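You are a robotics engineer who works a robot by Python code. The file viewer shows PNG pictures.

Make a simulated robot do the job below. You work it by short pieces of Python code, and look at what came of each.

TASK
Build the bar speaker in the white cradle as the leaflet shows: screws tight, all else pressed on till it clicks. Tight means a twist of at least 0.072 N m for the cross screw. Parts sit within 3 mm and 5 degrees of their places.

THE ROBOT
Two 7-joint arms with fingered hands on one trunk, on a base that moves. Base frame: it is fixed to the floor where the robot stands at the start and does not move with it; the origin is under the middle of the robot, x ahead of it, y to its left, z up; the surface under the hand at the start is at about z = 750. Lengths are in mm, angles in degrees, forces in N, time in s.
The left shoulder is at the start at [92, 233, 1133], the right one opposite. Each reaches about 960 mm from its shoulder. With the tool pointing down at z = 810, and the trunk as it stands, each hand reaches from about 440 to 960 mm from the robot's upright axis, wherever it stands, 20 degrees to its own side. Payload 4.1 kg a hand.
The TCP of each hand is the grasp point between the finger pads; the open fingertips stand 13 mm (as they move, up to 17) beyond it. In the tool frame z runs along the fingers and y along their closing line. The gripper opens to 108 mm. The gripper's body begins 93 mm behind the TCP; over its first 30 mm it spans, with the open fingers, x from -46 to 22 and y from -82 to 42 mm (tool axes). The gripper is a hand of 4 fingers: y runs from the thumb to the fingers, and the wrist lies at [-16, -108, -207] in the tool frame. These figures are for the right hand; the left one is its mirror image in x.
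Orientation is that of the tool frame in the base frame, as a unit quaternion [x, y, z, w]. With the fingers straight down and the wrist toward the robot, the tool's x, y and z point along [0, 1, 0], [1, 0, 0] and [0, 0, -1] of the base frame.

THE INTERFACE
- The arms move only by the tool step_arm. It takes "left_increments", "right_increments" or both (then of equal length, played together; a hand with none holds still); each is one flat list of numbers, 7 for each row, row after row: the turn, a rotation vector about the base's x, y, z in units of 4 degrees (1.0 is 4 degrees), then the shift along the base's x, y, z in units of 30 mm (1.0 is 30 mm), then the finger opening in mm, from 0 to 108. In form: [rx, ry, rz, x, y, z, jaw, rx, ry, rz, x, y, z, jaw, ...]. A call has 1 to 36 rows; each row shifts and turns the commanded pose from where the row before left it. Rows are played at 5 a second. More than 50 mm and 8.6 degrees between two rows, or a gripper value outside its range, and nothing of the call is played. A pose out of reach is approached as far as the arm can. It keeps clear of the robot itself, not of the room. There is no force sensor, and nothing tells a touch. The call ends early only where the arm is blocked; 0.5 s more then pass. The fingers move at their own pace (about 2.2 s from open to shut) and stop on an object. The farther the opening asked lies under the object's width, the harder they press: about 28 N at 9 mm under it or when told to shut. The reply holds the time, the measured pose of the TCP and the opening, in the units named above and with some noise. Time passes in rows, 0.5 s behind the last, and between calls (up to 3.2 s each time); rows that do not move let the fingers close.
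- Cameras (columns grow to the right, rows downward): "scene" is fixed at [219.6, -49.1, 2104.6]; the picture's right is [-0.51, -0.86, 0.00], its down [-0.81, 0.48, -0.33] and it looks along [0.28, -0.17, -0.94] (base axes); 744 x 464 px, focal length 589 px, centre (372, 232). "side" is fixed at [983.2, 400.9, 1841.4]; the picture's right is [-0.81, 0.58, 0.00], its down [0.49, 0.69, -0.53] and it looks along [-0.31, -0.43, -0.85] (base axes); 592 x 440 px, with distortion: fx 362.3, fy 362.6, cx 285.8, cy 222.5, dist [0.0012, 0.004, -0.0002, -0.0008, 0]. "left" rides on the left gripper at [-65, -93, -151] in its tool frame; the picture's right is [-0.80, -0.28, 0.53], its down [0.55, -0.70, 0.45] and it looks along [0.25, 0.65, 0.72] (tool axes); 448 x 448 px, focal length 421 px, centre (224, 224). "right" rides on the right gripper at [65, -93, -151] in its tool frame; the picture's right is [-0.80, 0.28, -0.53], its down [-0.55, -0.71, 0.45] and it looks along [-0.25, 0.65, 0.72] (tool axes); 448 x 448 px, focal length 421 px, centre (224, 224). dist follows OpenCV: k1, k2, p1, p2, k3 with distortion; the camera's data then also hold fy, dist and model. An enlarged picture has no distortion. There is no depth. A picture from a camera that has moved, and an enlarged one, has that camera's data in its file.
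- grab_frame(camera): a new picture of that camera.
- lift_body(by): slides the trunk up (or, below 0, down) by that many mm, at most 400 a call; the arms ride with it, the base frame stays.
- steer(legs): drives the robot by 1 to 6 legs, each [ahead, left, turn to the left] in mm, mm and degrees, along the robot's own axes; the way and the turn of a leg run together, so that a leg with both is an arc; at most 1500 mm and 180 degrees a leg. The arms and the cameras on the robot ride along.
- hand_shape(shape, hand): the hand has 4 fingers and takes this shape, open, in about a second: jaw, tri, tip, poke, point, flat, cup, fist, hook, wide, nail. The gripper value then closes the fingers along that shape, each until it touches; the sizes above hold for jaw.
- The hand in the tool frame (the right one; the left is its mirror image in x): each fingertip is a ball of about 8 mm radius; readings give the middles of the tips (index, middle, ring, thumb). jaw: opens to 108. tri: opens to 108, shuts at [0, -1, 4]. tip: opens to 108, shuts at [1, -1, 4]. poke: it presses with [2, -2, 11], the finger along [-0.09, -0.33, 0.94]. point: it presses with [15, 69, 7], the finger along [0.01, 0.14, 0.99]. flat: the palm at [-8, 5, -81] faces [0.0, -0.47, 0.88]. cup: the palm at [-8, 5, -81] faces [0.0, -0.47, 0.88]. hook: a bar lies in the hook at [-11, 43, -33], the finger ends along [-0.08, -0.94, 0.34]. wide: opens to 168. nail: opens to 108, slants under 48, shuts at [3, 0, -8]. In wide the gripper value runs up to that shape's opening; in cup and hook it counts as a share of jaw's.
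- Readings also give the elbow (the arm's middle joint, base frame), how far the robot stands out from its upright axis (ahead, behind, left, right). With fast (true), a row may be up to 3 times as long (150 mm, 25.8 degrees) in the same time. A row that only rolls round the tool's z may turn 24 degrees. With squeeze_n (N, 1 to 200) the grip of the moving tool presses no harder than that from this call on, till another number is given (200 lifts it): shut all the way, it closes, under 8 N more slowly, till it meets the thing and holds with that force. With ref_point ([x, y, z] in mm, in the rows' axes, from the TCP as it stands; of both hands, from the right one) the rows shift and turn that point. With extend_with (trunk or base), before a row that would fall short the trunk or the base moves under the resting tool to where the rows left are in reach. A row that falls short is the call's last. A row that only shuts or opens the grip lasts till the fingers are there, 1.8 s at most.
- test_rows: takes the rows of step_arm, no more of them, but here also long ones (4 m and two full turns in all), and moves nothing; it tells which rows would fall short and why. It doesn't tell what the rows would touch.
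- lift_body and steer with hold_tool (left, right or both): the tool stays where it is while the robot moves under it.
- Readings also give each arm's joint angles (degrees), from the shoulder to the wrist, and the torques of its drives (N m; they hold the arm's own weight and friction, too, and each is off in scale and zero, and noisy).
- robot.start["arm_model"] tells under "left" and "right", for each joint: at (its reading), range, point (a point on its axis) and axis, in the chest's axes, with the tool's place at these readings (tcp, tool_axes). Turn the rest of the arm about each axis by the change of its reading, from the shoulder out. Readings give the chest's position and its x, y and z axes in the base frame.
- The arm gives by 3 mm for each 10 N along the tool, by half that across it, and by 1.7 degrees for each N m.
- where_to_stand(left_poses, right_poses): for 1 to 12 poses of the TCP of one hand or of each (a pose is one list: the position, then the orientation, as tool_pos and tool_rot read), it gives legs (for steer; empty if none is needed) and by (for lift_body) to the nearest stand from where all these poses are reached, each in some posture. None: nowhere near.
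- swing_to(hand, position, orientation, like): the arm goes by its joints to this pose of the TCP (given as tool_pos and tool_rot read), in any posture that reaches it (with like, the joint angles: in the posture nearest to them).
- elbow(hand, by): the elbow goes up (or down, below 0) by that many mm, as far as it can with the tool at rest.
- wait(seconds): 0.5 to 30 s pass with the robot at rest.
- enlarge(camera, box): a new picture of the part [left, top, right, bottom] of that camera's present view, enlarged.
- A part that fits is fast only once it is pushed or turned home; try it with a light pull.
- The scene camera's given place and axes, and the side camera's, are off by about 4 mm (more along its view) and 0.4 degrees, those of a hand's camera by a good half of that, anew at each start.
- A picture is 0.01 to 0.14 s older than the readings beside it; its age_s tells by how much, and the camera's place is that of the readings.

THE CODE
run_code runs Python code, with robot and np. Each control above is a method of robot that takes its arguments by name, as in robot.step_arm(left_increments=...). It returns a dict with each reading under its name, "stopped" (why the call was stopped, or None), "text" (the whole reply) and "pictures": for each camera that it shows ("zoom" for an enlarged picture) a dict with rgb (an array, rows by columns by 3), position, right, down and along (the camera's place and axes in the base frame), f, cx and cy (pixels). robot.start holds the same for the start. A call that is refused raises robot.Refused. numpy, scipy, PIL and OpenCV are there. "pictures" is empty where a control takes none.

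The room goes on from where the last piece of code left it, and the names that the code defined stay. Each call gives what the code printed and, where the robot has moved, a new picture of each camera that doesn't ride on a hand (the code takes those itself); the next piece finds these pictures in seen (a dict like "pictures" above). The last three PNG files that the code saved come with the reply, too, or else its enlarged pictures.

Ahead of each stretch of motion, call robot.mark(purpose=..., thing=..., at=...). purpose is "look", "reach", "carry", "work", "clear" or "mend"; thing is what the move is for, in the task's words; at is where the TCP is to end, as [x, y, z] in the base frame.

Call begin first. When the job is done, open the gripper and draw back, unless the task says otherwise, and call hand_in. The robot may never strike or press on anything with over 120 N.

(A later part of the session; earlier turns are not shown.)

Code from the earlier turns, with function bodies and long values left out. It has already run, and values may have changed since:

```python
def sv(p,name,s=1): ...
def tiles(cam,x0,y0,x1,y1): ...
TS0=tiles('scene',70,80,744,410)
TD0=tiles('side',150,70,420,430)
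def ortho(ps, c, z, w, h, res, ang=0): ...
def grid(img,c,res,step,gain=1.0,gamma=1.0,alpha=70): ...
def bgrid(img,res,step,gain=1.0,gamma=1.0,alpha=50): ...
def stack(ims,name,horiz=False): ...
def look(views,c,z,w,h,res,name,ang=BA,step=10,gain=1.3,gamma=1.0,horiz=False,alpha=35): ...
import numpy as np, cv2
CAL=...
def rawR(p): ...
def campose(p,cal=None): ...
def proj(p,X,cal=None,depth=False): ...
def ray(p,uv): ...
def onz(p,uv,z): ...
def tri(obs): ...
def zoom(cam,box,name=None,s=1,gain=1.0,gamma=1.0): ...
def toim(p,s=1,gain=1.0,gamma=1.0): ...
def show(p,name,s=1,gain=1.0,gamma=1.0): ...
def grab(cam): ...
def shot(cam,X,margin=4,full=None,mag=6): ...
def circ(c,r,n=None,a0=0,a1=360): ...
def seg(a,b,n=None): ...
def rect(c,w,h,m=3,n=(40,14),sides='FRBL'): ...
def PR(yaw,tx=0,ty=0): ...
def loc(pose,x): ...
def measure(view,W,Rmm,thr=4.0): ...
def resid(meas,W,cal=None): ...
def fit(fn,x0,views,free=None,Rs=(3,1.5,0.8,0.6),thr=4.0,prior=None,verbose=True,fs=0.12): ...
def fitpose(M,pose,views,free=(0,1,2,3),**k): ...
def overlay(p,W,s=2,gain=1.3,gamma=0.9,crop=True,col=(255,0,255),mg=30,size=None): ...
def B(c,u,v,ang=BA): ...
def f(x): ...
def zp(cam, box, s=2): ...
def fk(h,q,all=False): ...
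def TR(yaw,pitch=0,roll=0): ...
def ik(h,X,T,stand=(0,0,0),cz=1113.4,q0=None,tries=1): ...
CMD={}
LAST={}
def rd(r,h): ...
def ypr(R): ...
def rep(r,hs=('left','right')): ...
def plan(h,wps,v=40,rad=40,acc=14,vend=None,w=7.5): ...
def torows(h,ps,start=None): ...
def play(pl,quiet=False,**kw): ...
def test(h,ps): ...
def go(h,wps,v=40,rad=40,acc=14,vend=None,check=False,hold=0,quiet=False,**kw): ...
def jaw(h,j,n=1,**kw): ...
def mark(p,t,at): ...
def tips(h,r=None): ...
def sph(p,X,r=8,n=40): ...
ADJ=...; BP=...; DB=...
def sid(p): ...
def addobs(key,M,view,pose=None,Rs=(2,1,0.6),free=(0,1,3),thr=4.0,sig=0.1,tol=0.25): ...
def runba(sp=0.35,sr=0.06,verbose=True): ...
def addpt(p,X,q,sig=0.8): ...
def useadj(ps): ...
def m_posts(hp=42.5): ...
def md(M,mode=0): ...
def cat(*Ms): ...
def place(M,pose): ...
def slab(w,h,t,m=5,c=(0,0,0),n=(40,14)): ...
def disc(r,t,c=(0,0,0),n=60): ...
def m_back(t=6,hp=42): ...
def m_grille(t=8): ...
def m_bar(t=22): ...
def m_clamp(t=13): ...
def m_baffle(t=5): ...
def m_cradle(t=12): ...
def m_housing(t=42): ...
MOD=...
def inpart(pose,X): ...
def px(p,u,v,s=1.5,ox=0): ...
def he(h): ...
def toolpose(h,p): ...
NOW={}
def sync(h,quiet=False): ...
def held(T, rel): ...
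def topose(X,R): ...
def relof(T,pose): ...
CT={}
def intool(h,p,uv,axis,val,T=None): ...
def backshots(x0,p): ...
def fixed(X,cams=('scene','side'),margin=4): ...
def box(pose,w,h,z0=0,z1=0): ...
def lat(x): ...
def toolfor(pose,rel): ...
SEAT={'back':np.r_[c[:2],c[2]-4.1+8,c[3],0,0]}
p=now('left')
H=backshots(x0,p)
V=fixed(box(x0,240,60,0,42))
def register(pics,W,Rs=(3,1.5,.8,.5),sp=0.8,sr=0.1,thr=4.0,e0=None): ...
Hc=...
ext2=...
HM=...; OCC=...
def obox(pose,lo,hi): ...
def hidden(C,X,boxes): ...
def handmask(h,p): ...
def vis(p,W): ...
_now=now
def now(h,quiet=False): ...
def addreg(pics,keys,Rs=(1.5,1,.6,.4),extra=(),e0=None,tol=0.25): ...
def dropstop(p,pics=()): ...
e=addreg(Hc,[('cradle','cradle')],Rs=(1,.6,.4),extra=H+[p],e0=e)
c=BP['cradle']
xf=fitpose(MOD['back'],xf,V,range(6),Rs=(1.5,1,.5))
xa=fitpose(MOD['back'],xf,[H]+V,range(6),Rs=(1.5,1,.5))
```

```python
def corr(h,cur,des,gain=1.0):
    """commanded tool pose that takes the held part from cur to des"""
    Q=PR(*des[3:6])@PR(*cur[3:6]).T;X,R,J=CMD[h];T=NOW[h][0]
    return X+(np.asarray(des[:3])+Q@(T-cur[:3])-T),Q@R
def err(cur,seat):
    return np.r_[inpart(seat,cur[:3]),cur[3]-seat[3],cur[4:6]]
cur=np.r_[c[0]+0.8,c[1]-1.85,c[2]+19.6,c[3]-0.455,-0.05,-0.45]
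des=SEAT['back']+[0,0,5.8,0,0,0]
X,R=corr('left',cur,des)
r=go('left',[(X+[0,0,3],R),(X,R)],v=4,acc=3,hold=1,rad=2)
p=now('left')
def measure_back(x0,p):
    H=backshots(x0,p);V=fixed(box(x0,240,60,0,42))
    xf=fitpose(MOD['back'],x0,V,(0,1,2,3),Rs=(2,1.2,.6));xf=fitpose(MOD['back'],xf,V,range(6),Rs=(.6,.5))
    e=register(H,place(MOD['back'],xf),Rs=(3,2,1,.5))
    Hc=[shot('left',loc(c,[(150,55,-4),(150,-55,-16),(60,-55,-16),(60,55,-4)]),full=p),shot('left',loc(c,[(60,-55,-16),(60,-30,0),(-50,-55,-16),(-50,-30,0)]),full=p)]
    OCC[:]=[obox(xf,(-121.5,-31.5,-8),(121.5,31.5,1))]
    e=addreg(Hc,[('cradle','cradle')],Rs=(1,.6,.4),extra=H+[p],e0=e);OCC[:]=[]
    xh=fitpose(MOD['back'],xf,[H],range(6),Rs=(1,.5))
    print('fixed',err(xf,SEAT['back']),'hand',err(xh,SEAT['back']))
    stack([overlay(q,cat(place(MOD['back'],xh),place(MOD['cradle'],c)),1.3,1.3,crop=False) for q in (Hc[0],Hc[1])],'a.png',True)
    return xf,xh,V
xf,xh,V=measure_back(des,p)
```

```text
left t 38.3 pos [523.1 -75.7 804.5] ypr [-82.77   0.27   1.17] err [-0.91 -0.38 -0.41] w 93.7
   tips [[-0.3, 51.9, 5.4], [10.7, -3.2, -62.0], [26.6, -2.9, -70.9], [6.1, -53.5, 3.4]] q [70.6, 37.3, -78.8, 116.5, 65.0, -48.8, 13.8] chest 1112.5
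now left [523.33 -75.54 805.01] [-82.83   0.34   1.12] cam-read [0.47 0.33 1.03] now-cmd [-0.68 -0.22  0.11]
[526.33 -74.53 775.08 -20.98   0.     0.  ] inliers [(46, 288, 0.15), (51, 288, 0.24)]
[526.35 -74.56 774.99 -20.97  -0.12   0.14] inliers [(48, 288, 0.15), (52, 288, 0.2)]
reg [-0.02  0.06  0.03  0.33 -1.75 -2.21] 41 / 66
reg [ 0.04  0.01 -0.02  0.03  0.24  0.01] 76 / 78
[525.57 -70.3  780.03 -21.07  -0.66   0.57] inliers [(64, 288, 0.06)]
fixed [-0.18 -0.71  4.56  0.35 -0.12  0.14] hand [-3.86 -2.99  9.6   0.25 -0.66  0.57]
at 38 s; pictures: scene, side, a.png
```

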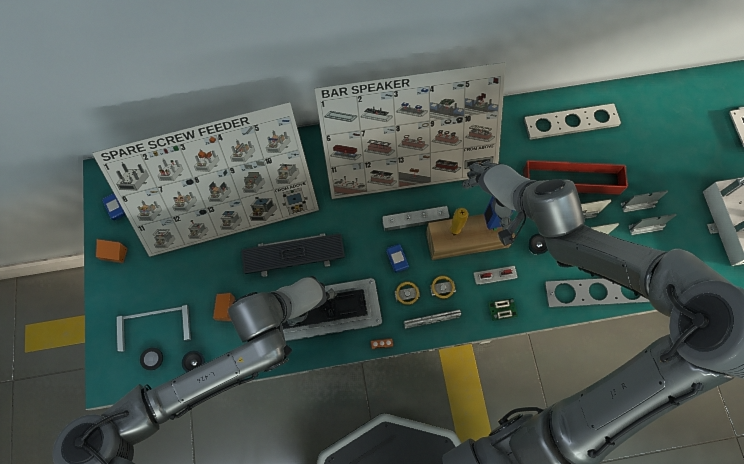

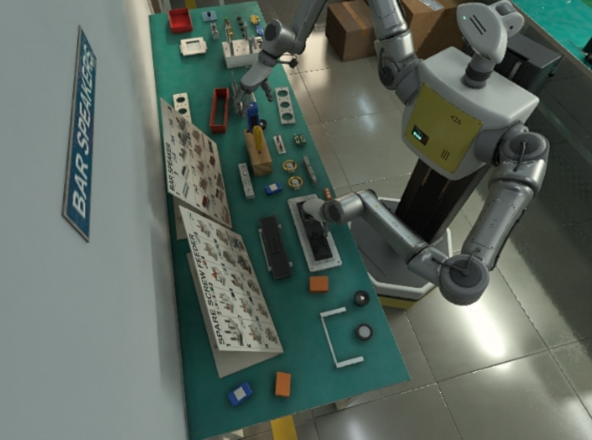

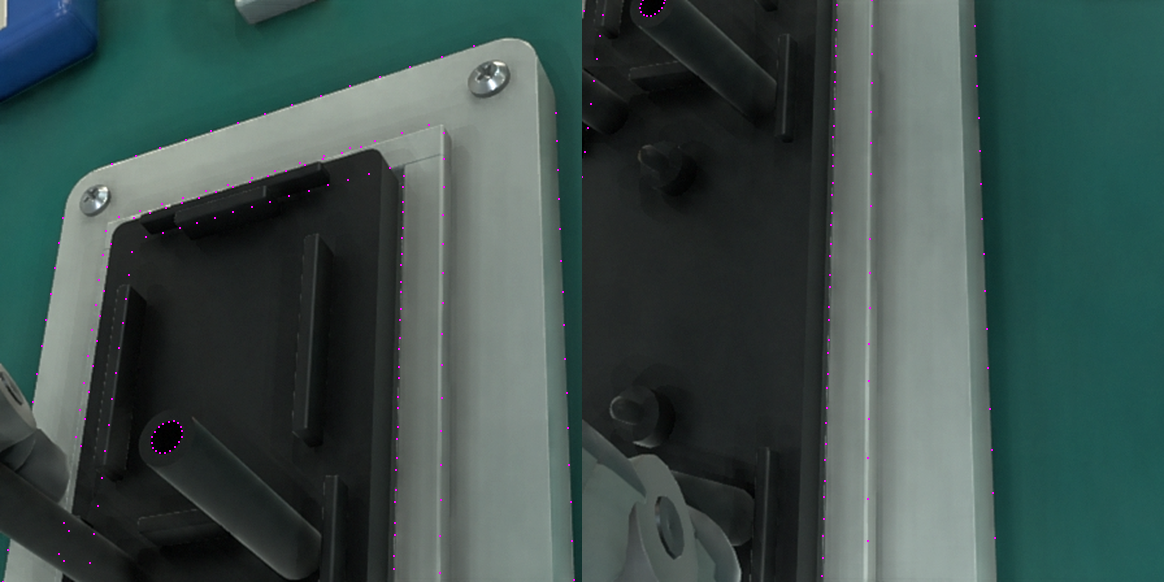

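```python
relc=relof(campose(H[0]),np.array([527.8,-76.57,786.06,-21.78,-0.22,-0.61]))
x1=held(campose(p),relc);print('by hand',err(x1,SEAT['back']))
MOD['backtop']=cat(md(rect((0,0,0),240,60,5),-1),*[circ((a,b_,42),2.45,18) for a in(-39,39) for b_ in(-18,18)])
xf=fitpose(MOD['backtop'],x1,V,(0,1,2,3),Rs=(1.2,.8,.5));print('fixed',err(xf,SEAT['back']))
H2=backshots(x1,p);useadj(H2)
x2=fitpose(MOD['backtop'],x1,[H2],(0,1,3),Rs=(1,.5));print('hand',err(x2,SEAT['back']))
x3=fitpose(MOD['backtop'],x1,[H2]+V,(0,1,2,3),Rs=(1,.5));print('all',err(x3,SEAT['back']))
W=place(MOD['backtop'],x3)
stack([overlay(H2[0],W,1.3,2,crop=False),overlay(V[0],W,1.3,2,crop=False)],'a.png',True)
```

```text
by hand [-1.29 -0.34  5.83  0.05 -0.25 -0.  ]
[526.66 -73.96 775.74 -21.05  -0.25  -0.  ] inliers [(29, 180, 0.09), (32, 180, 0.11)]
fixed [-0.85 -0.64  5.3   0.27 -0.25 -0.  ]
[527.22 -73.53 776.27 -21.44  -0.25  -0.  ] inliers [(40, 180, 0.06)]
hand [-1.45 -0.28  5.83 -0.12 -0.25 -0.  ]
[526.72 -73.92 775.75 -21.02  -0.25  -0.  ] inliers [(29, 180, 0.12), (30, 180, 0.09), (33, 180, 0.14)]
all [-0.91 -0.6   5.32  0.3  -0.25 -0.  ]
at 38 s; pictures: a.png
```

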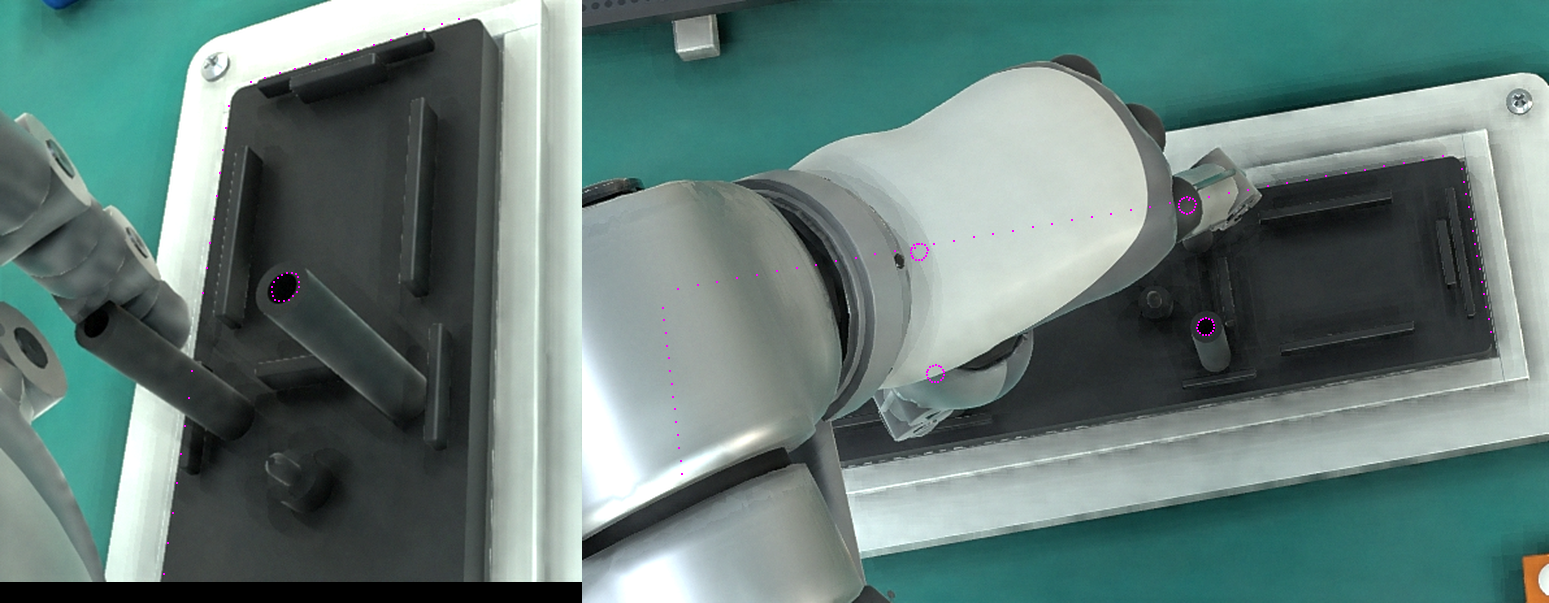

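```python
s=SEAT['back'];cur=np.r_[loc(s,(-0.9,-0.5,5.5)),s[3]+0.15,-0.2,0]
X,R=corr('left',cur,s)
r=go('left',[(X+[0,0,5.3],R),(X+[0,0,-1.5],R)],v=1.8,acc=2,hold=1,rad=0)
p=now('left')
V=fixed(box(s,240,60,0,42))
xf=fitpose(MOD['backtop'],s,V,(0,1,2,3),Rs=(2,1.2,.8,.5));print('fixed',err(xf,s))
print(err(held(campose(p),relc),s),r['left_joint torques'])
look(V,s[:2],s[2],280,90,0.19,'a.png',ang=s[3],gain=1.6,step=10,alpha=20)
show(shot('left',loc(s,[(130,40,0),(130,-40,0),(0,-40,0)]),full=p),'b.png',2,1.6)
```

```text
left t 40.0 pos [523.4 -76.4 799.4] ypr [-82.77   0.27   1.17] err [-0.65 -0.11  1.5 ] w 96.0
   tips [[-0.7, 52.7, 5.4], [10.7, -3.2, -62.0], [26.6, -2.9, -70.9], [6.9, -55.2, 2.5]] q [70.0, 36.8, -79.1, 116.0, 64.2, -48.5, 13.7] chest 1112.5
now left [523.51 -76.46 799.79] [-82.81   0.22   1.16] cam-read [ 0.21 -0.12  0.78] now-cmd [-0.55 -0.17  1.89]
[526.66 -75.5  769.88 -21.31   0.     0.  ] inliers [(35, 180, 0.06), (35, 180, 0.18)]
fixed [ 0.59 -0.08 -0.55  0.01  0.    0.  ]
[ 0.09  0.25  0.48  0.1  -0.09 -0.18] [22.99, 5.38, 9.34, 1.29, -0.9, 0.83, 0.16]
at 40 s; pictures: scene, side, a.png, b.png
```

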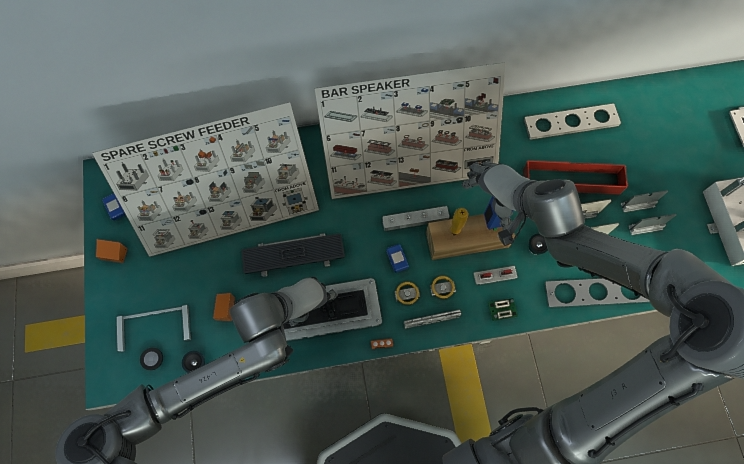

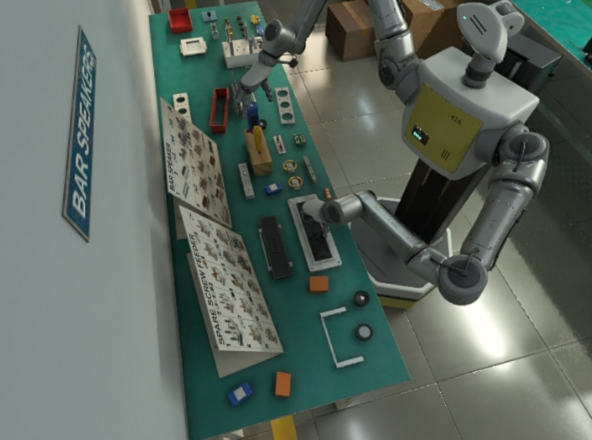

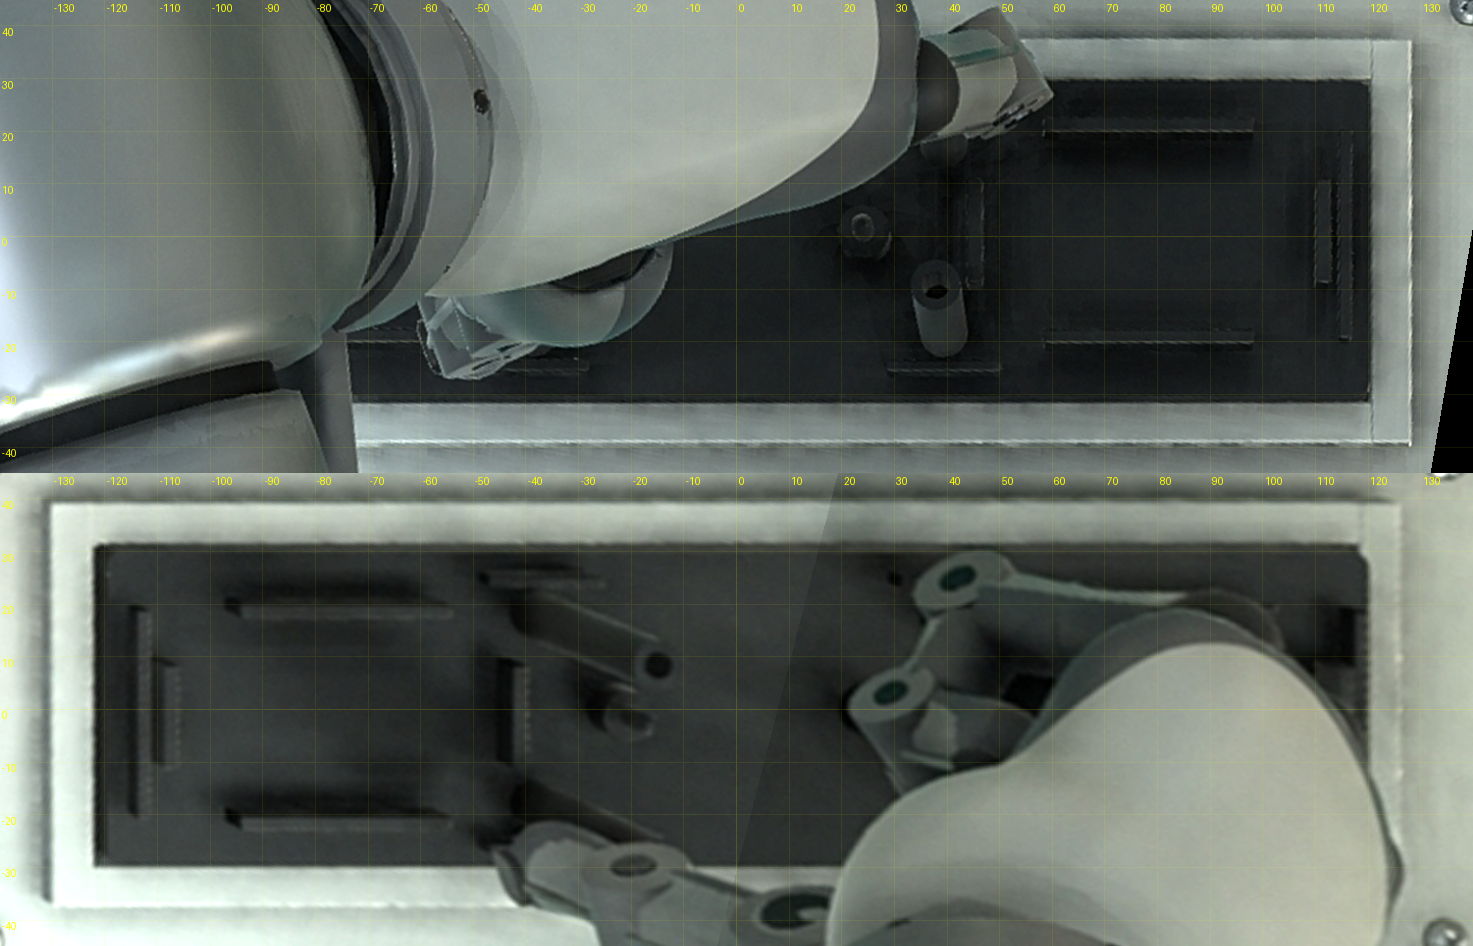

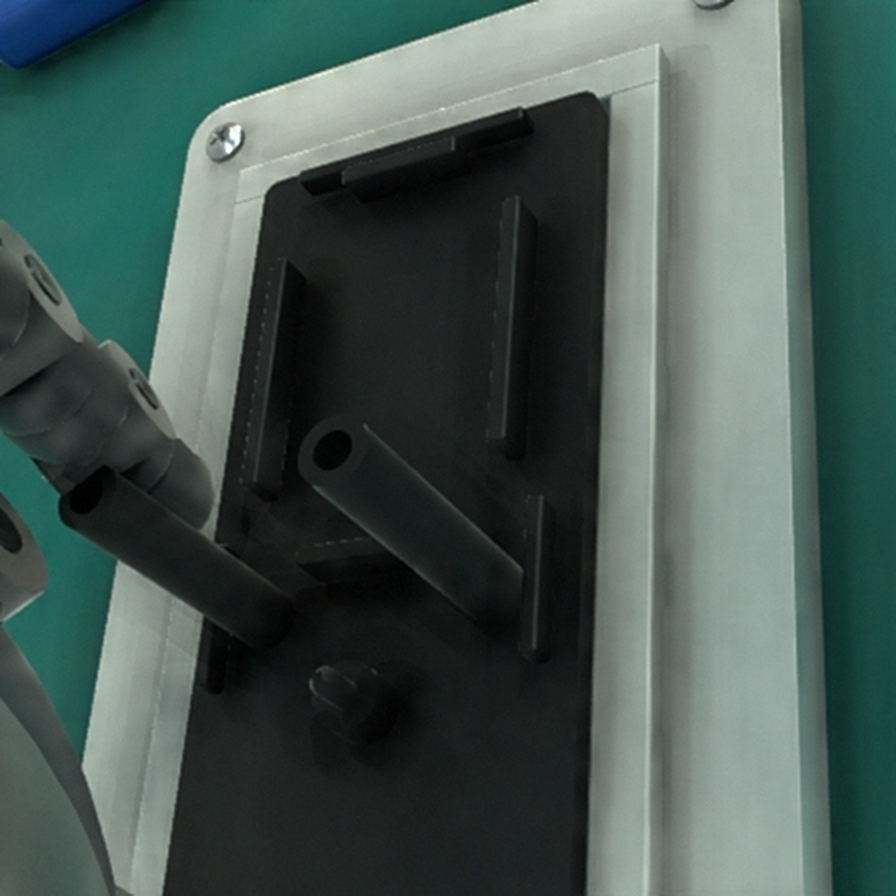

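```python
mark('work','back plate',CMD['left'][0])
X,R,_=CMD['left'];zc=NOW['left'][0][2]
r=go('left',[(X-[0,0,5],R)],v=2.5,acc=3,hold=1)
p=now('left');print(r['left_joint torques'])
H3=backshots(s,p);x3=fitpose(MOD['backtop'],held(campose(p),relc),[H3],(0,1,2),Rs=(2,1,.5));print('in tool',relof(CT['left'],x3)[0])
r=go('left',[(X+[0,0,4.5],R)],v=3,acc=3,hold=1)
p=now('left');print(r['left_joint torques'])
V=fixed(box(s,240,60,0,42))
xf=fitpose(MOD['backtop'],s+[0,0,1,0,0,0],V,(0,1,2),Rs=(2,1.2,.8,.5));print('fixed',err(xf,s))
show(shot('left',loc(s,[(130,40,0),(130,-40,0),(0,-40,0)]),full=p),'b.png',2,1.6)
```

```text
left t 41.3 pos [523.3 -76.7 796.8] ypr [-82.77   0.36   1.52] err [-0.75 -0.41  3.9 ] w 94.1
   tips [[-0.6, 50.4, 5.0], [10.7, -3.2, -62.0], [26.6, -2.9, -70.9], [6.9, -55.2, 2.5]] q [69.8, 36.6, -79.3, 115.9, 63.4, -48.7, 14.0] chest 1112.2
now left [523.53 -76.85 797.16] [-82.77   0.37   1.59] cam-read [ 0.46 -0.3   0.73] now-cmd [-0.52 -0.56  4.26]
[21.26, 5.43, 7.4, 1.22, -0.51, 0.04, 0.11]
[525.71 -72.34 773.18 -21.16   0.25   0.2 ] inliers [(34, 180, 0.03)]
in tool [ 1.83 -4.22 24.44]
left t 42.8 pos [522.7 -77.2 802.3] ypr [-82.77   0.6    1.42] err [-1.35 -0.91 -0.1 ] w 94.5
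   tips [[-0.2, 52.3, 4.3], [10.7, -3.2, -62.0], [26.6, -2.9, -70.9], [5.9, -54.1, 2.9]] q [70.7, 36.9, -79.6, 116.2, 64.1, -48.4, 14.3] chest 1115.4
now left [522.39 -76.89 803.22] [-82.75   0.55   1.41] cam-read [-0.62  0.62  1.85] now-cmd [-1.66 -0.6   0.82]
[22.69, 6.24, 11.3, 2.55, -1.04, 0.84, 0.21]
[526.45 -75.43 771.42 -21.32   0.     0.  ] inliers [(19, 180, 0.1), (23, 180, 0.33)]
fixed [ 0.59 -0.31  0.99  0.    0.    0.  ]
at 43 s; pictures: scene, side, b.png
```

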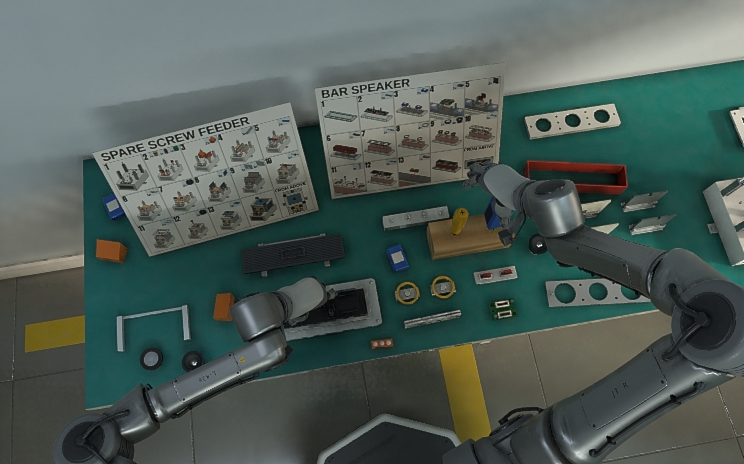

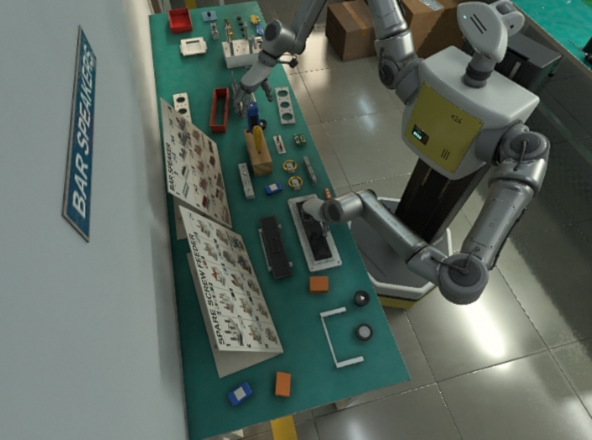

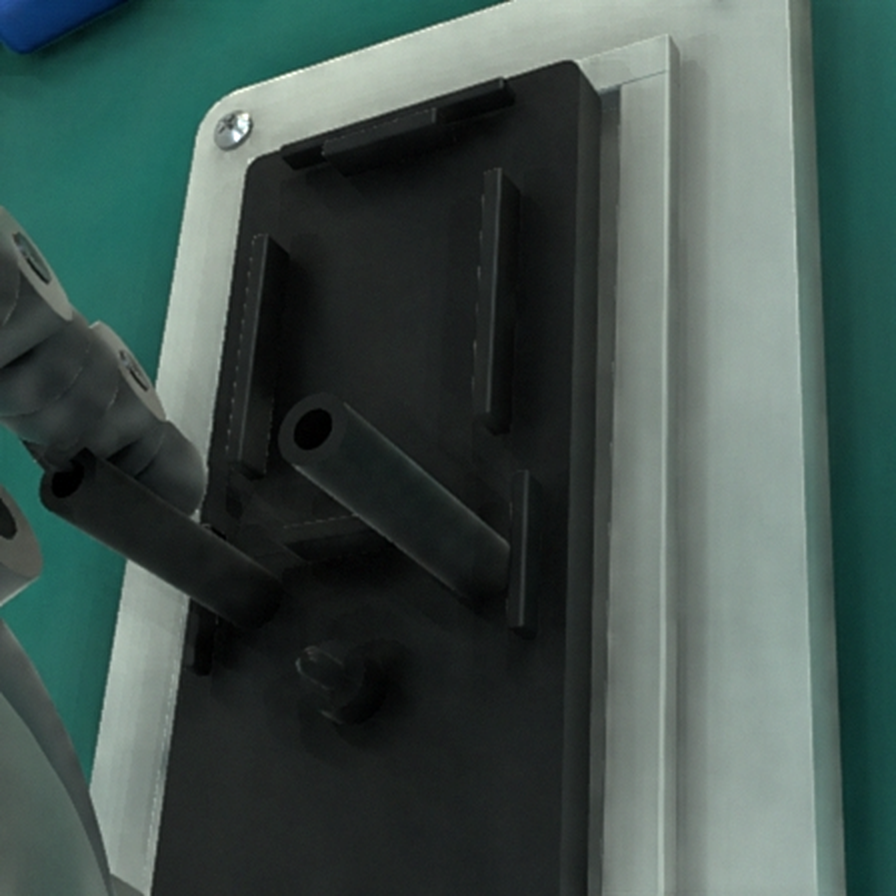

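```python
x0=s+[-0.8,0,5.2,0,0,0]
xf=fitpose(MOD['backtop'],x0,V,(0,1,2,3),Rs=(2,1.2,.8,.5));print('fixed',err(xf,s))
H3=backshots(x0,p)
Hc=[shot('left',loc(c,[(150,55,-4),(150,-55,-16),(60,-55,-16),(60,55,-4)]),full=p),shot('left',loc(c,[(60,-55,-16),(60,-30,0),(-50,-55,-16),(-50,-30,0)]),full=p)]
e=register(H3,place(MOD['backtop'],xf),Rs=(3,2,1,.5))
OCC[:]=[obox(xf,(-121.5,-31.5,-8),(121.5,31.5,1))]
e=addreg(Hc,[('cradle','cradle')],Rs=(1,.6,.4),extra=H3+[p],e0=e);OCC[:]=[]
xa=fitpose(MOD['backtop'],xf,[H3]+V,range(6),Rs=(1.2,.8,.5));print(err(xa,s))
stack([overlay(q,cat(place(MOD['backtop'],xa),place(MOD['cradle'],c)),1.3,1.5,crop=False) for q in (Hc[0],H3[1])],'a.png',True)
```

```text
[527.77 -75.82 775.55 -21.06   0.     0.  ] inliers [(46, 180, 0.1), (38, 180, 0.18)]
fixed [0.48 1.07 5.11 0.26 0.   0.  ]
reg [ 0.18 -0.19  0.05  1.26 -0.91 -1.69] 36 / 49
reg [ 0.14  0.03 -0.08  1.59  0.25 -1.16] 104 / 106
[527.61 -75.82 774.9  -20.96  -0.35  -0.33] inliers [(33, 180, 0.08), (46, 180, 0.04), (41, 180, 0.12)]
[ 0.54  0.92  4.46  0.36 -0.35 -0.33]
at 43 s; pictures: a.png
```

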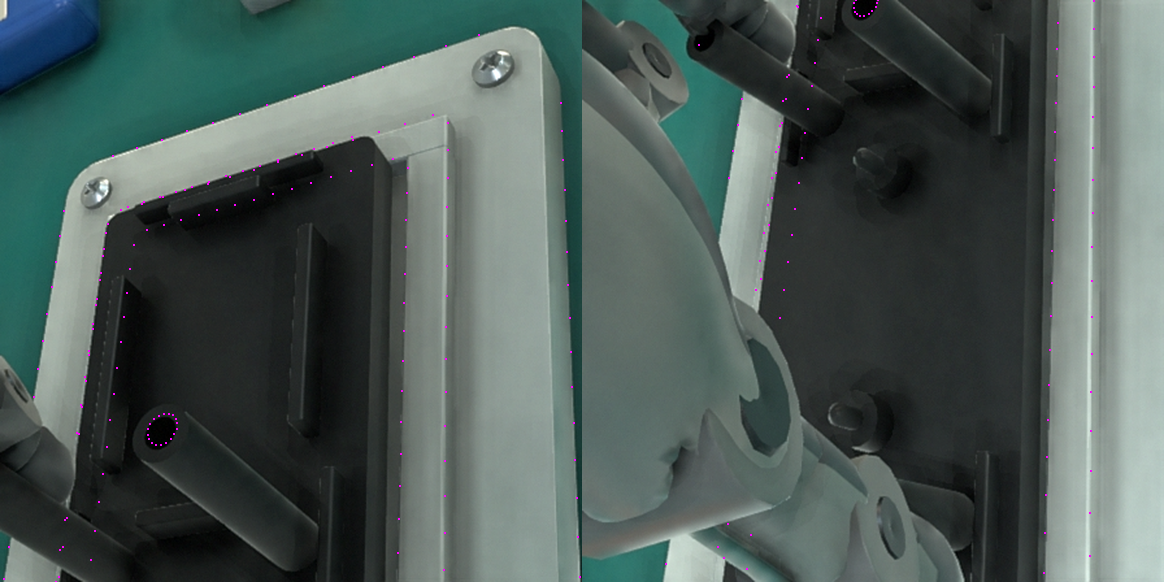

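```python
X,R=corr('left',xa,s+np.r_[PR(s[3])@[0.15,0.1,0],0,0,0])
mark('mend','back plate',X)
r=go('left',[(X+[0,0,4.8],R),(X+[0,0,-1.8],R)],v=1.8,acc=2,hold=1,rad=0)
p=now('left')
V=fixed(box(s,240,60,0,42))
xf=fitpose(MOD['backtop'],s,V,(0,1,2,3),Rs=(2,1.2,.8,.5));print('fixed',err(xf,s))
print('middle PIP',intool('left',p,np.array([318,476])/2,0,2))
show(shot('left',loc(s,[(130,40,0),(130,-40,0),(0,-40,0)]),full=p),'b.png',1.5,1.6)
```

```text
left t 44.7 pos [521.7 -76.4 798.8] ypr [-83.34   0.36   1.63] err [-1.5  -0.72  2.71] w 93.6
   tips [[-0.2, 52.0, 5.3], [10.7, -3.2, -62.0], [26.6, -2.9, -70.9], [5.9, -54.1, 2.9]] q [70.1, 36.9, -79.9, 116.2, 63.3, -47.9, 13.7] chest 1115.5
now left [521.94 -76.7  798.7 ] [-83.38   0.33   1.7 ] cam-read [ 0.47 -0.6  -0.2 ] now-cmd [-1.26 -1.02  2.61]
[526.91 -75.03 769.98 -21.28   0.     0.  ] inliers [(35, 180, 0.05), (41, 180, 0.18)]
fixed [ 0.06 -0.02 -0.46  0.03  0.    0.  ]
middle PIP [  2.   24.5 -35.1]
at 45 s; pictures: scene, side, b.png
```

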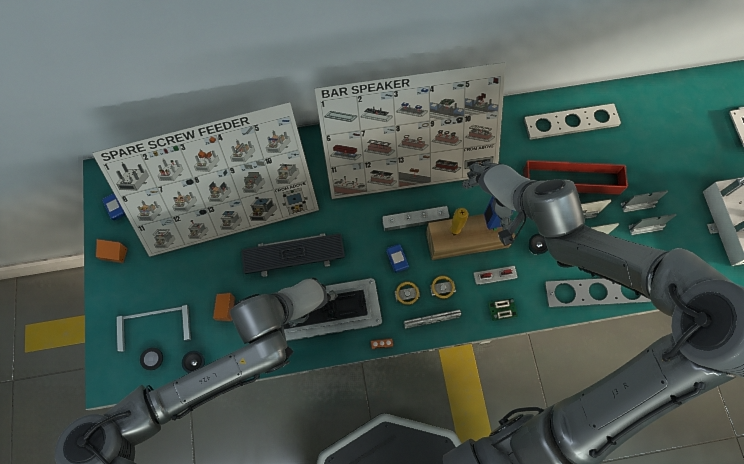

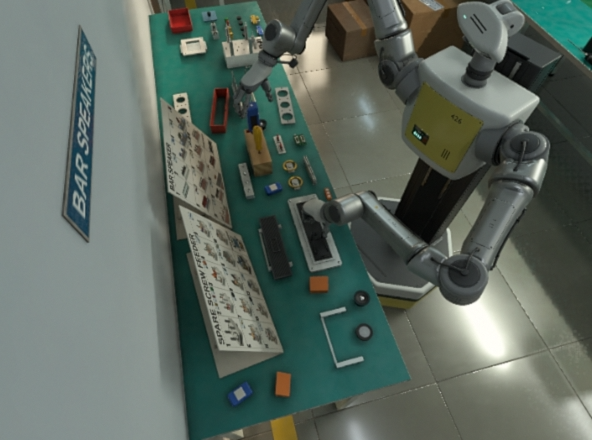

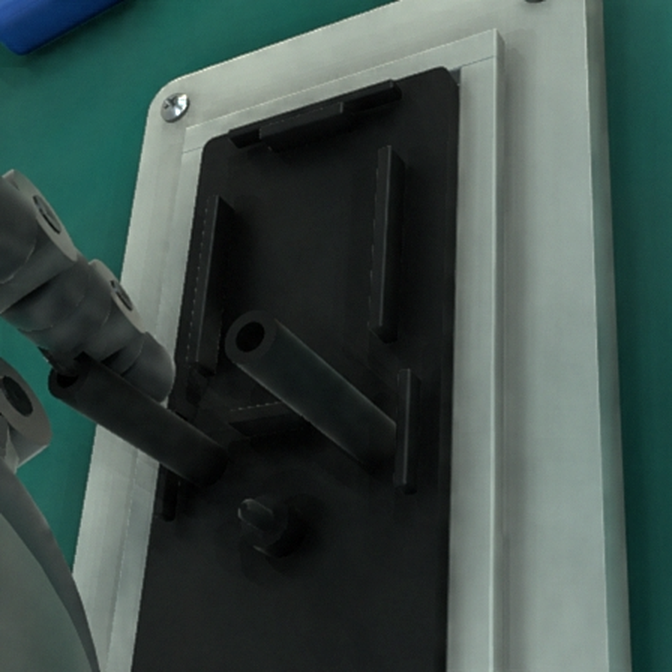

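```python
mark('work','back plate',(s[0],s[1],775))
X,R,_=CMD['left']
play({'left':[(X+[0,0,1.5],R,104)]},quiet=True,squeeze_n=200)
CMD['left']=(NOW['left'][0].copy()+[0,0,-1],NOW['left'][1],104)
Rp=TR(s[3]-90);C=s[:2]
ps=plan('left',[(np.r_[CMD['left'][0][:2],824],None,104),(np.r_[C,829],Rp,60)],v=20,rad=8)
ps=[(a,b_,104 if i<2 else 0) for i,(a,b_,j) in enumerate(ps)]
r=play({'left':ps+[ps[-1]]*3})
r=go('left',[(np.r_[C,786],Rp,0)],v=14,acc=6)
p=now('left');z0=NOW['left'][0][2]-786;t0=np.array(r['left_joint torques'])
r=go('left',[(np.r_[C,774],Rp,0)],v=4,acc=4,hold=1)
p=now('left');print(np.array(r['left_joint torques'])-t0,z0);show(p,'a.png',1.5,1.6)
```

```text
left t 48.5 pos [525.9 -73.9 830.2] ypr [-111.32    0.07   -0.25] err [-1.05  1.08  1.2 ] w 29.4
   tips [[0.0, 19.0, 5.1], [9.3, -3.6, -51.0], [27.5, -7.8, -60.0], [1.6, -28.2, 2.9]] q [77.6, 35.2, -75.1, 105.9, 101.4, -53.9, -32.4] chest 1111.0
left t 50.1 pos [526.8 -75.8 786.7] ypr [-111.2    -0.23    0.04] err [-0.15 -0.82  0.7 ] w 0.2
   tips [[-1.5, 5.0, 4.6], [9.3, -3.6, -51.0], [27.5, -7.8, -60.0], [-1.2, -8.9, 3.5]] q [74.0, 33.4, -76.9, 103.7, 98.4, -52.1, -34.5] chest 1111.1
now left [527.16 -75.97 787.5 ] [-111.13   -0.19    0.07] cam-read [ 0.72 -0.34  1.59] now-cmd [ 0.21 -0.98  1.5 ]
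left t 51.6 pos [526.6 -73.8 783.1] ypr [-111.09    0.09   -0.13] err [-0.35  1.18  9.1 ] w 0.2
   tips [[-3.1, 1.7, 3.8], [9.9, -3.5, -62.9], [27.1, -4.5, -70.9], [-1.4, -6.8, 2.7]] q [74.4, 33.2, -78.0, 103.1, 98.9, -51.3, -35.0] chest 1111.0
now left [526.05 -74.73 782.75] [-111.12    0.03   -0.07] cam-read [-1.09 -1.87 -0.69] now-cmd [-0.89  0.25  8.75]
[-5.34 -0.19 -5.66 -3.55 -0.61 -0.47 -0.33] 1.4950145148552565
at 52 s; pictures: scene, side, a.png
```

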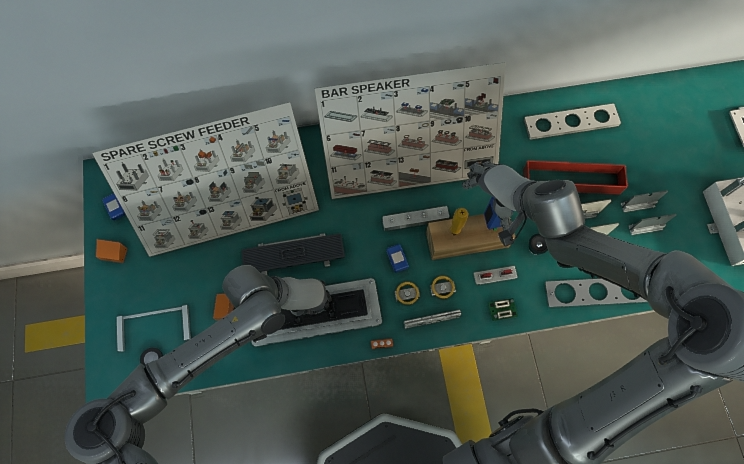

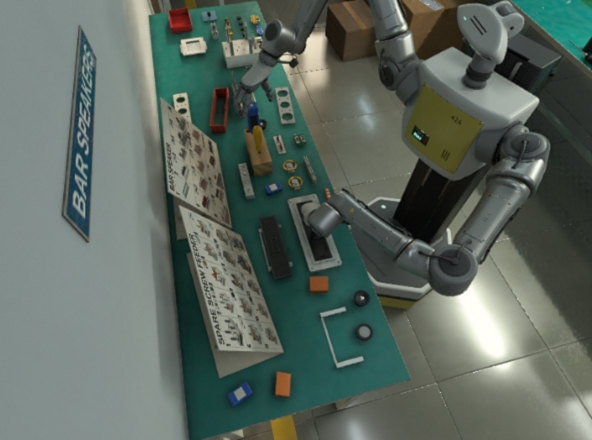

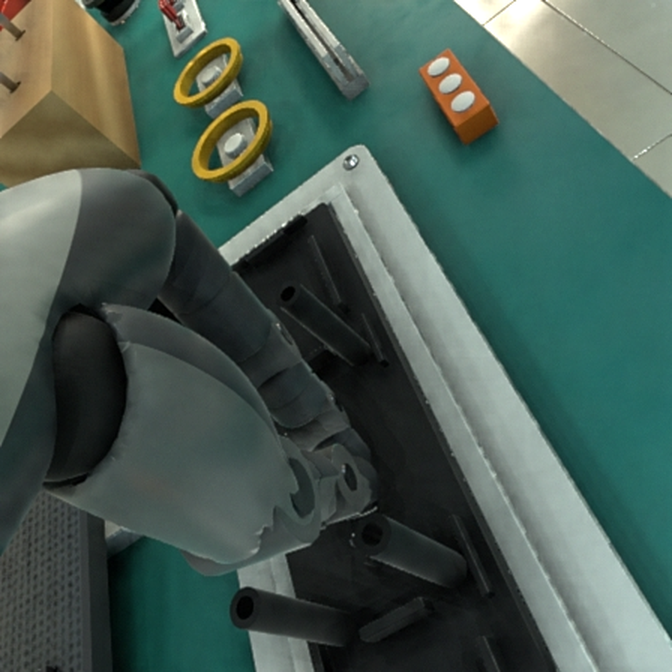

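```python
r=go('left',[(np.r_[C,769.5],Rp,0)],v=3,acc=4)
p=now('left')
ZR=zoom('left',[100,10,200,140]);ZB=zoom('left',[260,15,350,105]);ZC=zoom('left',[30,0,150,75])
stack([toim(ZR,1.6,1.3),toim(ZB,1.6,1.3)],'a.png',True);show(ZC,'b.png',1.5,1.3)
```

```text
left t 52.5 pos [526.5 -74.1 783. ] ypr [-111.09    0.09   -0.13] err [-0.45  0.88 13.5 ] w 0.2
   tips [[-3.1, 1.7, 3.8], [9.9, -3.5, -62.9], [27.2, -3.9, -71.2], [-1.4, -6.8, 2.7]] q [74.3, 33.1, -77.9, 102.9, 98.9, -51.3, -35.1] chest 1110.4
now left [525.97 -74.95 782.65] [-111.1     0.01   -0.06] cam-read [-1.06 -1.69 -0.7 ] now-cmd [-0.98  0.04 13.15]
at 53 s; pictures: scene, side, a.png, b.png
```

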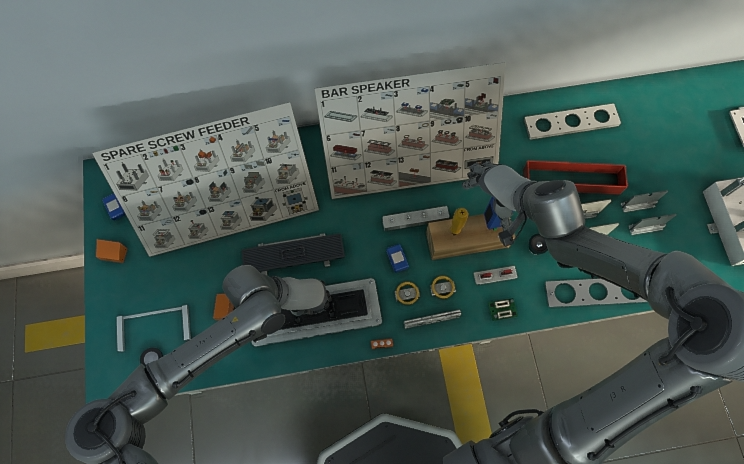

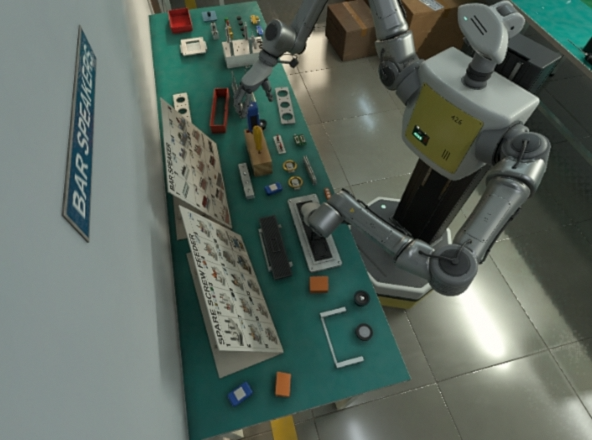

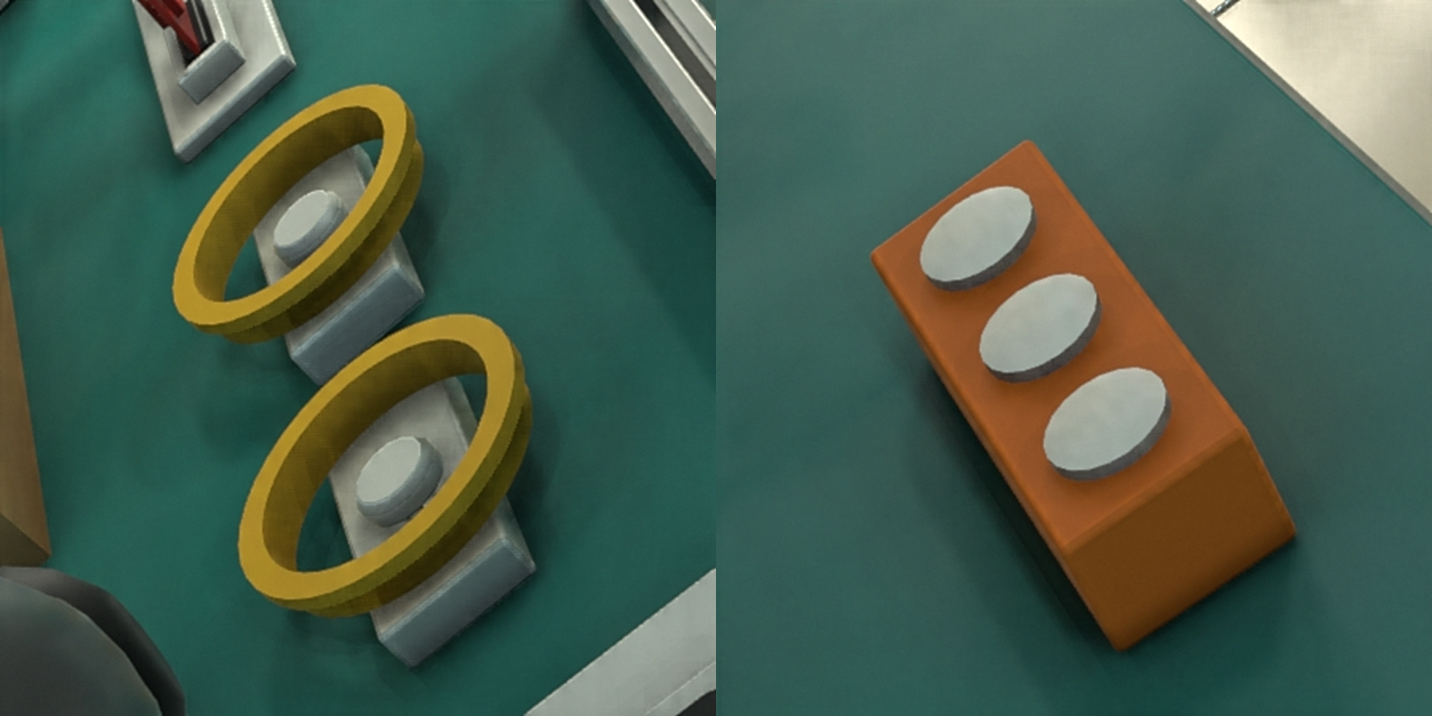

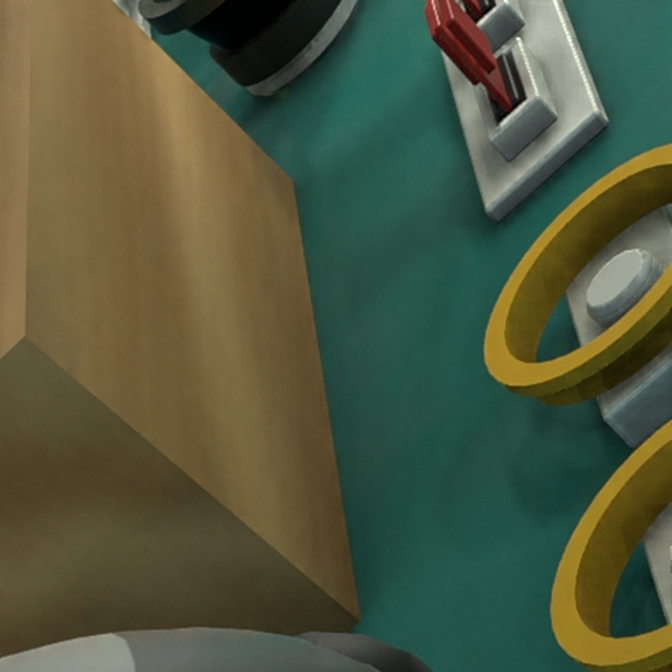

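```python
def m_label(w=24.6,h=24.6): return md(rect((0,0,0),w,h,1.5,(14,14)))
x,_=fit(lambda x,k:place(m_label(x[6],x[7]),x),[*B((546,-310.3),0,-12.3,-10.5),769.5,-100.5,0,0,24.6,24.6],[TS0,TD0],[0,1,2,3,6,7],Rs=(4,2,1,.5));bat1=x
x,_=fit(lambda x,k:place(m_label(x[6],x[7]),x),[1008,220,769.5,-90,0,0,24.6,24.6],[TS0,TD0],[0,1,2,3,6,7],Rs=(6,4,2,1,.5));bat2=x
look([TS0,TD0],bat1[:2],bat1[2],100,80,0.14,'a.png',ang=bat1[3],step=5,horiz=True)
look([TS0,TD0],bat2[:2],bat2[2],100,80,0.14,'b.png',ang=bat2[3],step=5,horiz=True)
```

```text
[ 536.47 -306.89  769.47 -101.28    0.      0.     24.12   25.16] inliers [(56, 56, 0.04), (56, 56, 0.05)]
[1008.64  219.65  770.02  -91.11    0.      0.     24.09   25.17] inliers [(56, 56, 0.03), (56, 56, 0.03)]
at 53 s; pictures: a.png, b.png
```

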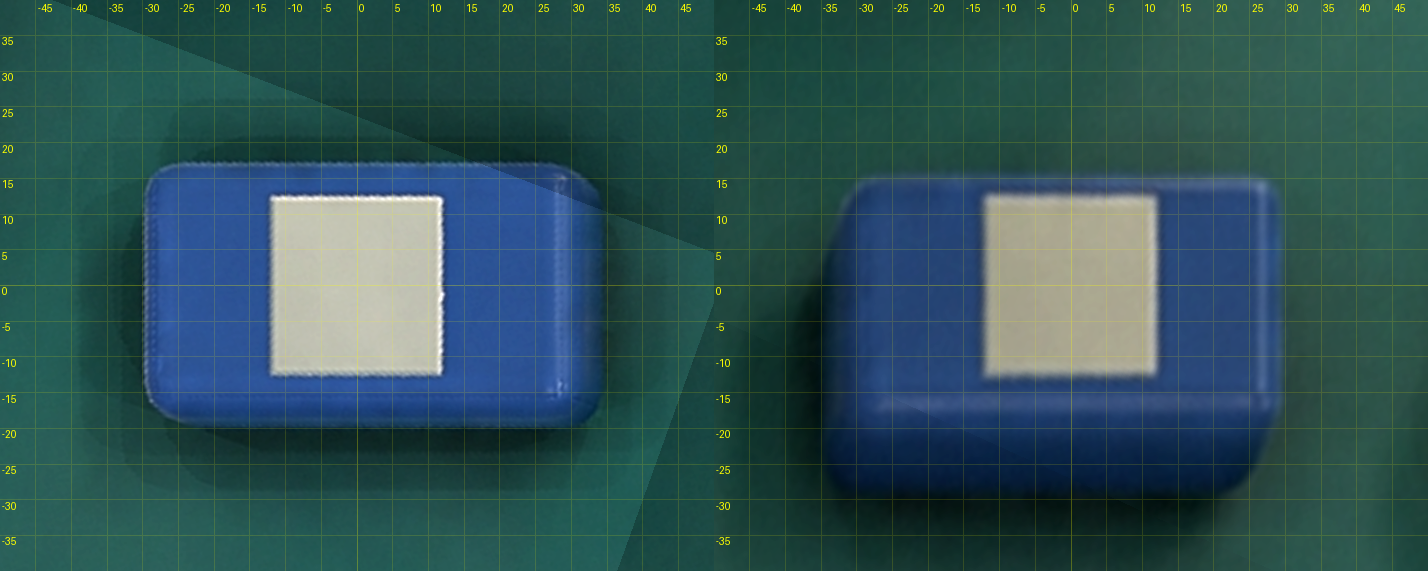

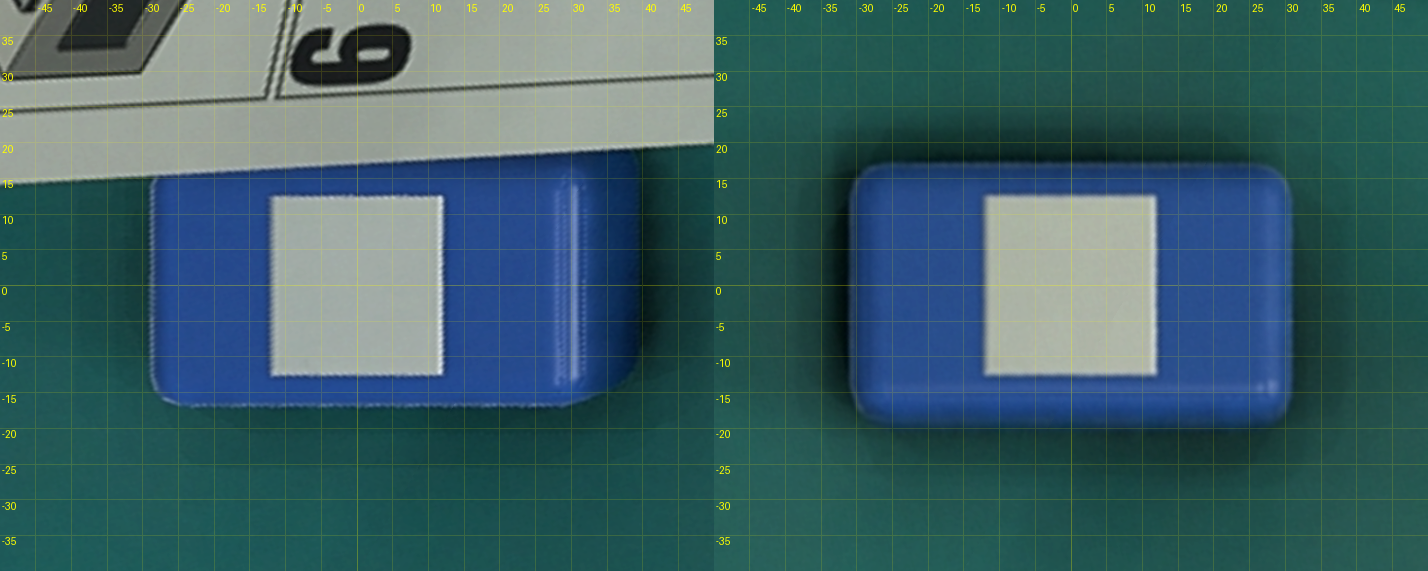

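```python
MOD['bat']=m_label(24.1,25.15);BP['bat1']=bat1[:6].copy();BP['bat2']=bat2[:6].copy()
for k in('bat1','bat2'):
    for v in(TS0,TD0):addobs(k,MOD['bat'],v,Rs=(1,.5),free=(0,1,3))
mark('clear','back plate',(C[0],C[1],835))
r=go('left',[(np.r_[C,836],Rp,0)],v=25,quiet=True)
mark('reach','battery',(536,-307,766))
r=rep(robot.hand_shape(shape='tri',hand='left'),());CMD['left']=(*CMD['left'][:2],108)
sync('left');b=BP['bat1']
ps=plan('left',[(np.r_[b[:2]+[0,15],836],TR(b[3]),56),(np.r_[b[:2],800],TR(b[3]),56)],v=32,acc=8)
ps=[(a,b_,56) for a,b_,j in ps];print(test('left',ps));r=play({'left':ps})
p=now('left')
V=fixed(box(SEAT['back'],240,60,0,42))
xf=fitpose(MOD['backtop'],SEAT['back'],V,(0,1,2,3),Rs=(1.2,.8,.5));print('back',err(xf,SEAT['back']))
hb=shot('left',box(b,70,46,-18,0),full=p);x=fitpose(MOD['bat'],b,[hb],(0,1,3),Rs=(3,2,1,.5));print(err(x,b))
stack([toim(p,1.5,1.4),overlay(hb,place(MOD['bat'],x),1.5,crop=False)],'a.png',True)
```

```text
bat1 scene 56 / 56 [-0.    0.    0.   -0.02]
bat1 side 56 / 56 [ 0.   -0.01  0.    0.02]
bat2 scene 56 / 56 [-0.03  0.03  0.    0.02]
bat2 side 56 / 56 [ 0.02 -0.03  0.   -0.02]
now left [526.93 -74.62 835.72] [-111.15    0.11   -0.07] cam-read [ 0.86 -1.04  0.23] now-cmd [-0.02  0.36 -0.28]
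every row is in reach
left fingertips at the last pose, as now bent (base frame): [[518.0, -362.0, 795.0], [534.0, -364.0, 796.0], [564.0, -304.0, 861.0], [554.0, -253.0, 798.0]]
left t 57.6 pos [ 536.8 -306.4  799.7] ypr [-101.48    0.34   -0.03] err [ 0.33  0.49 -0.3 ] w 56.5
   tips [[-9.4, 35.8, 3.7], [10.5, 35.9, 4.0], [27.4, -8.1, -60.1], [3.0, -35.5, 2.5]] q [84.3, 1.6, -78.1, 71.5, 94.0, -48.7, -21.1] chest 1111.8
now left [ 536.63 -306.95  800.01] [-101.49    0.3    -0.  ] cam-read [-0.34 -1.1   0.63] now-cmd [ 0.16 -0.06  0.01]
[527.08 -75.61 770.67 -21.25   0.     0.  ] inliers [(40, 180, 0.07), (77, 180, 0.17)]
back [0.53 0.35 0.24 0.07 0.   0.  ]
[ 536.47 -306.89  769.47 -101.28    0.      0.  ] inliers [(0, 56, None)]
[0. 0. 0. 0. 0. 0.]
at 58 s; pictures: scene, side, a.png
```

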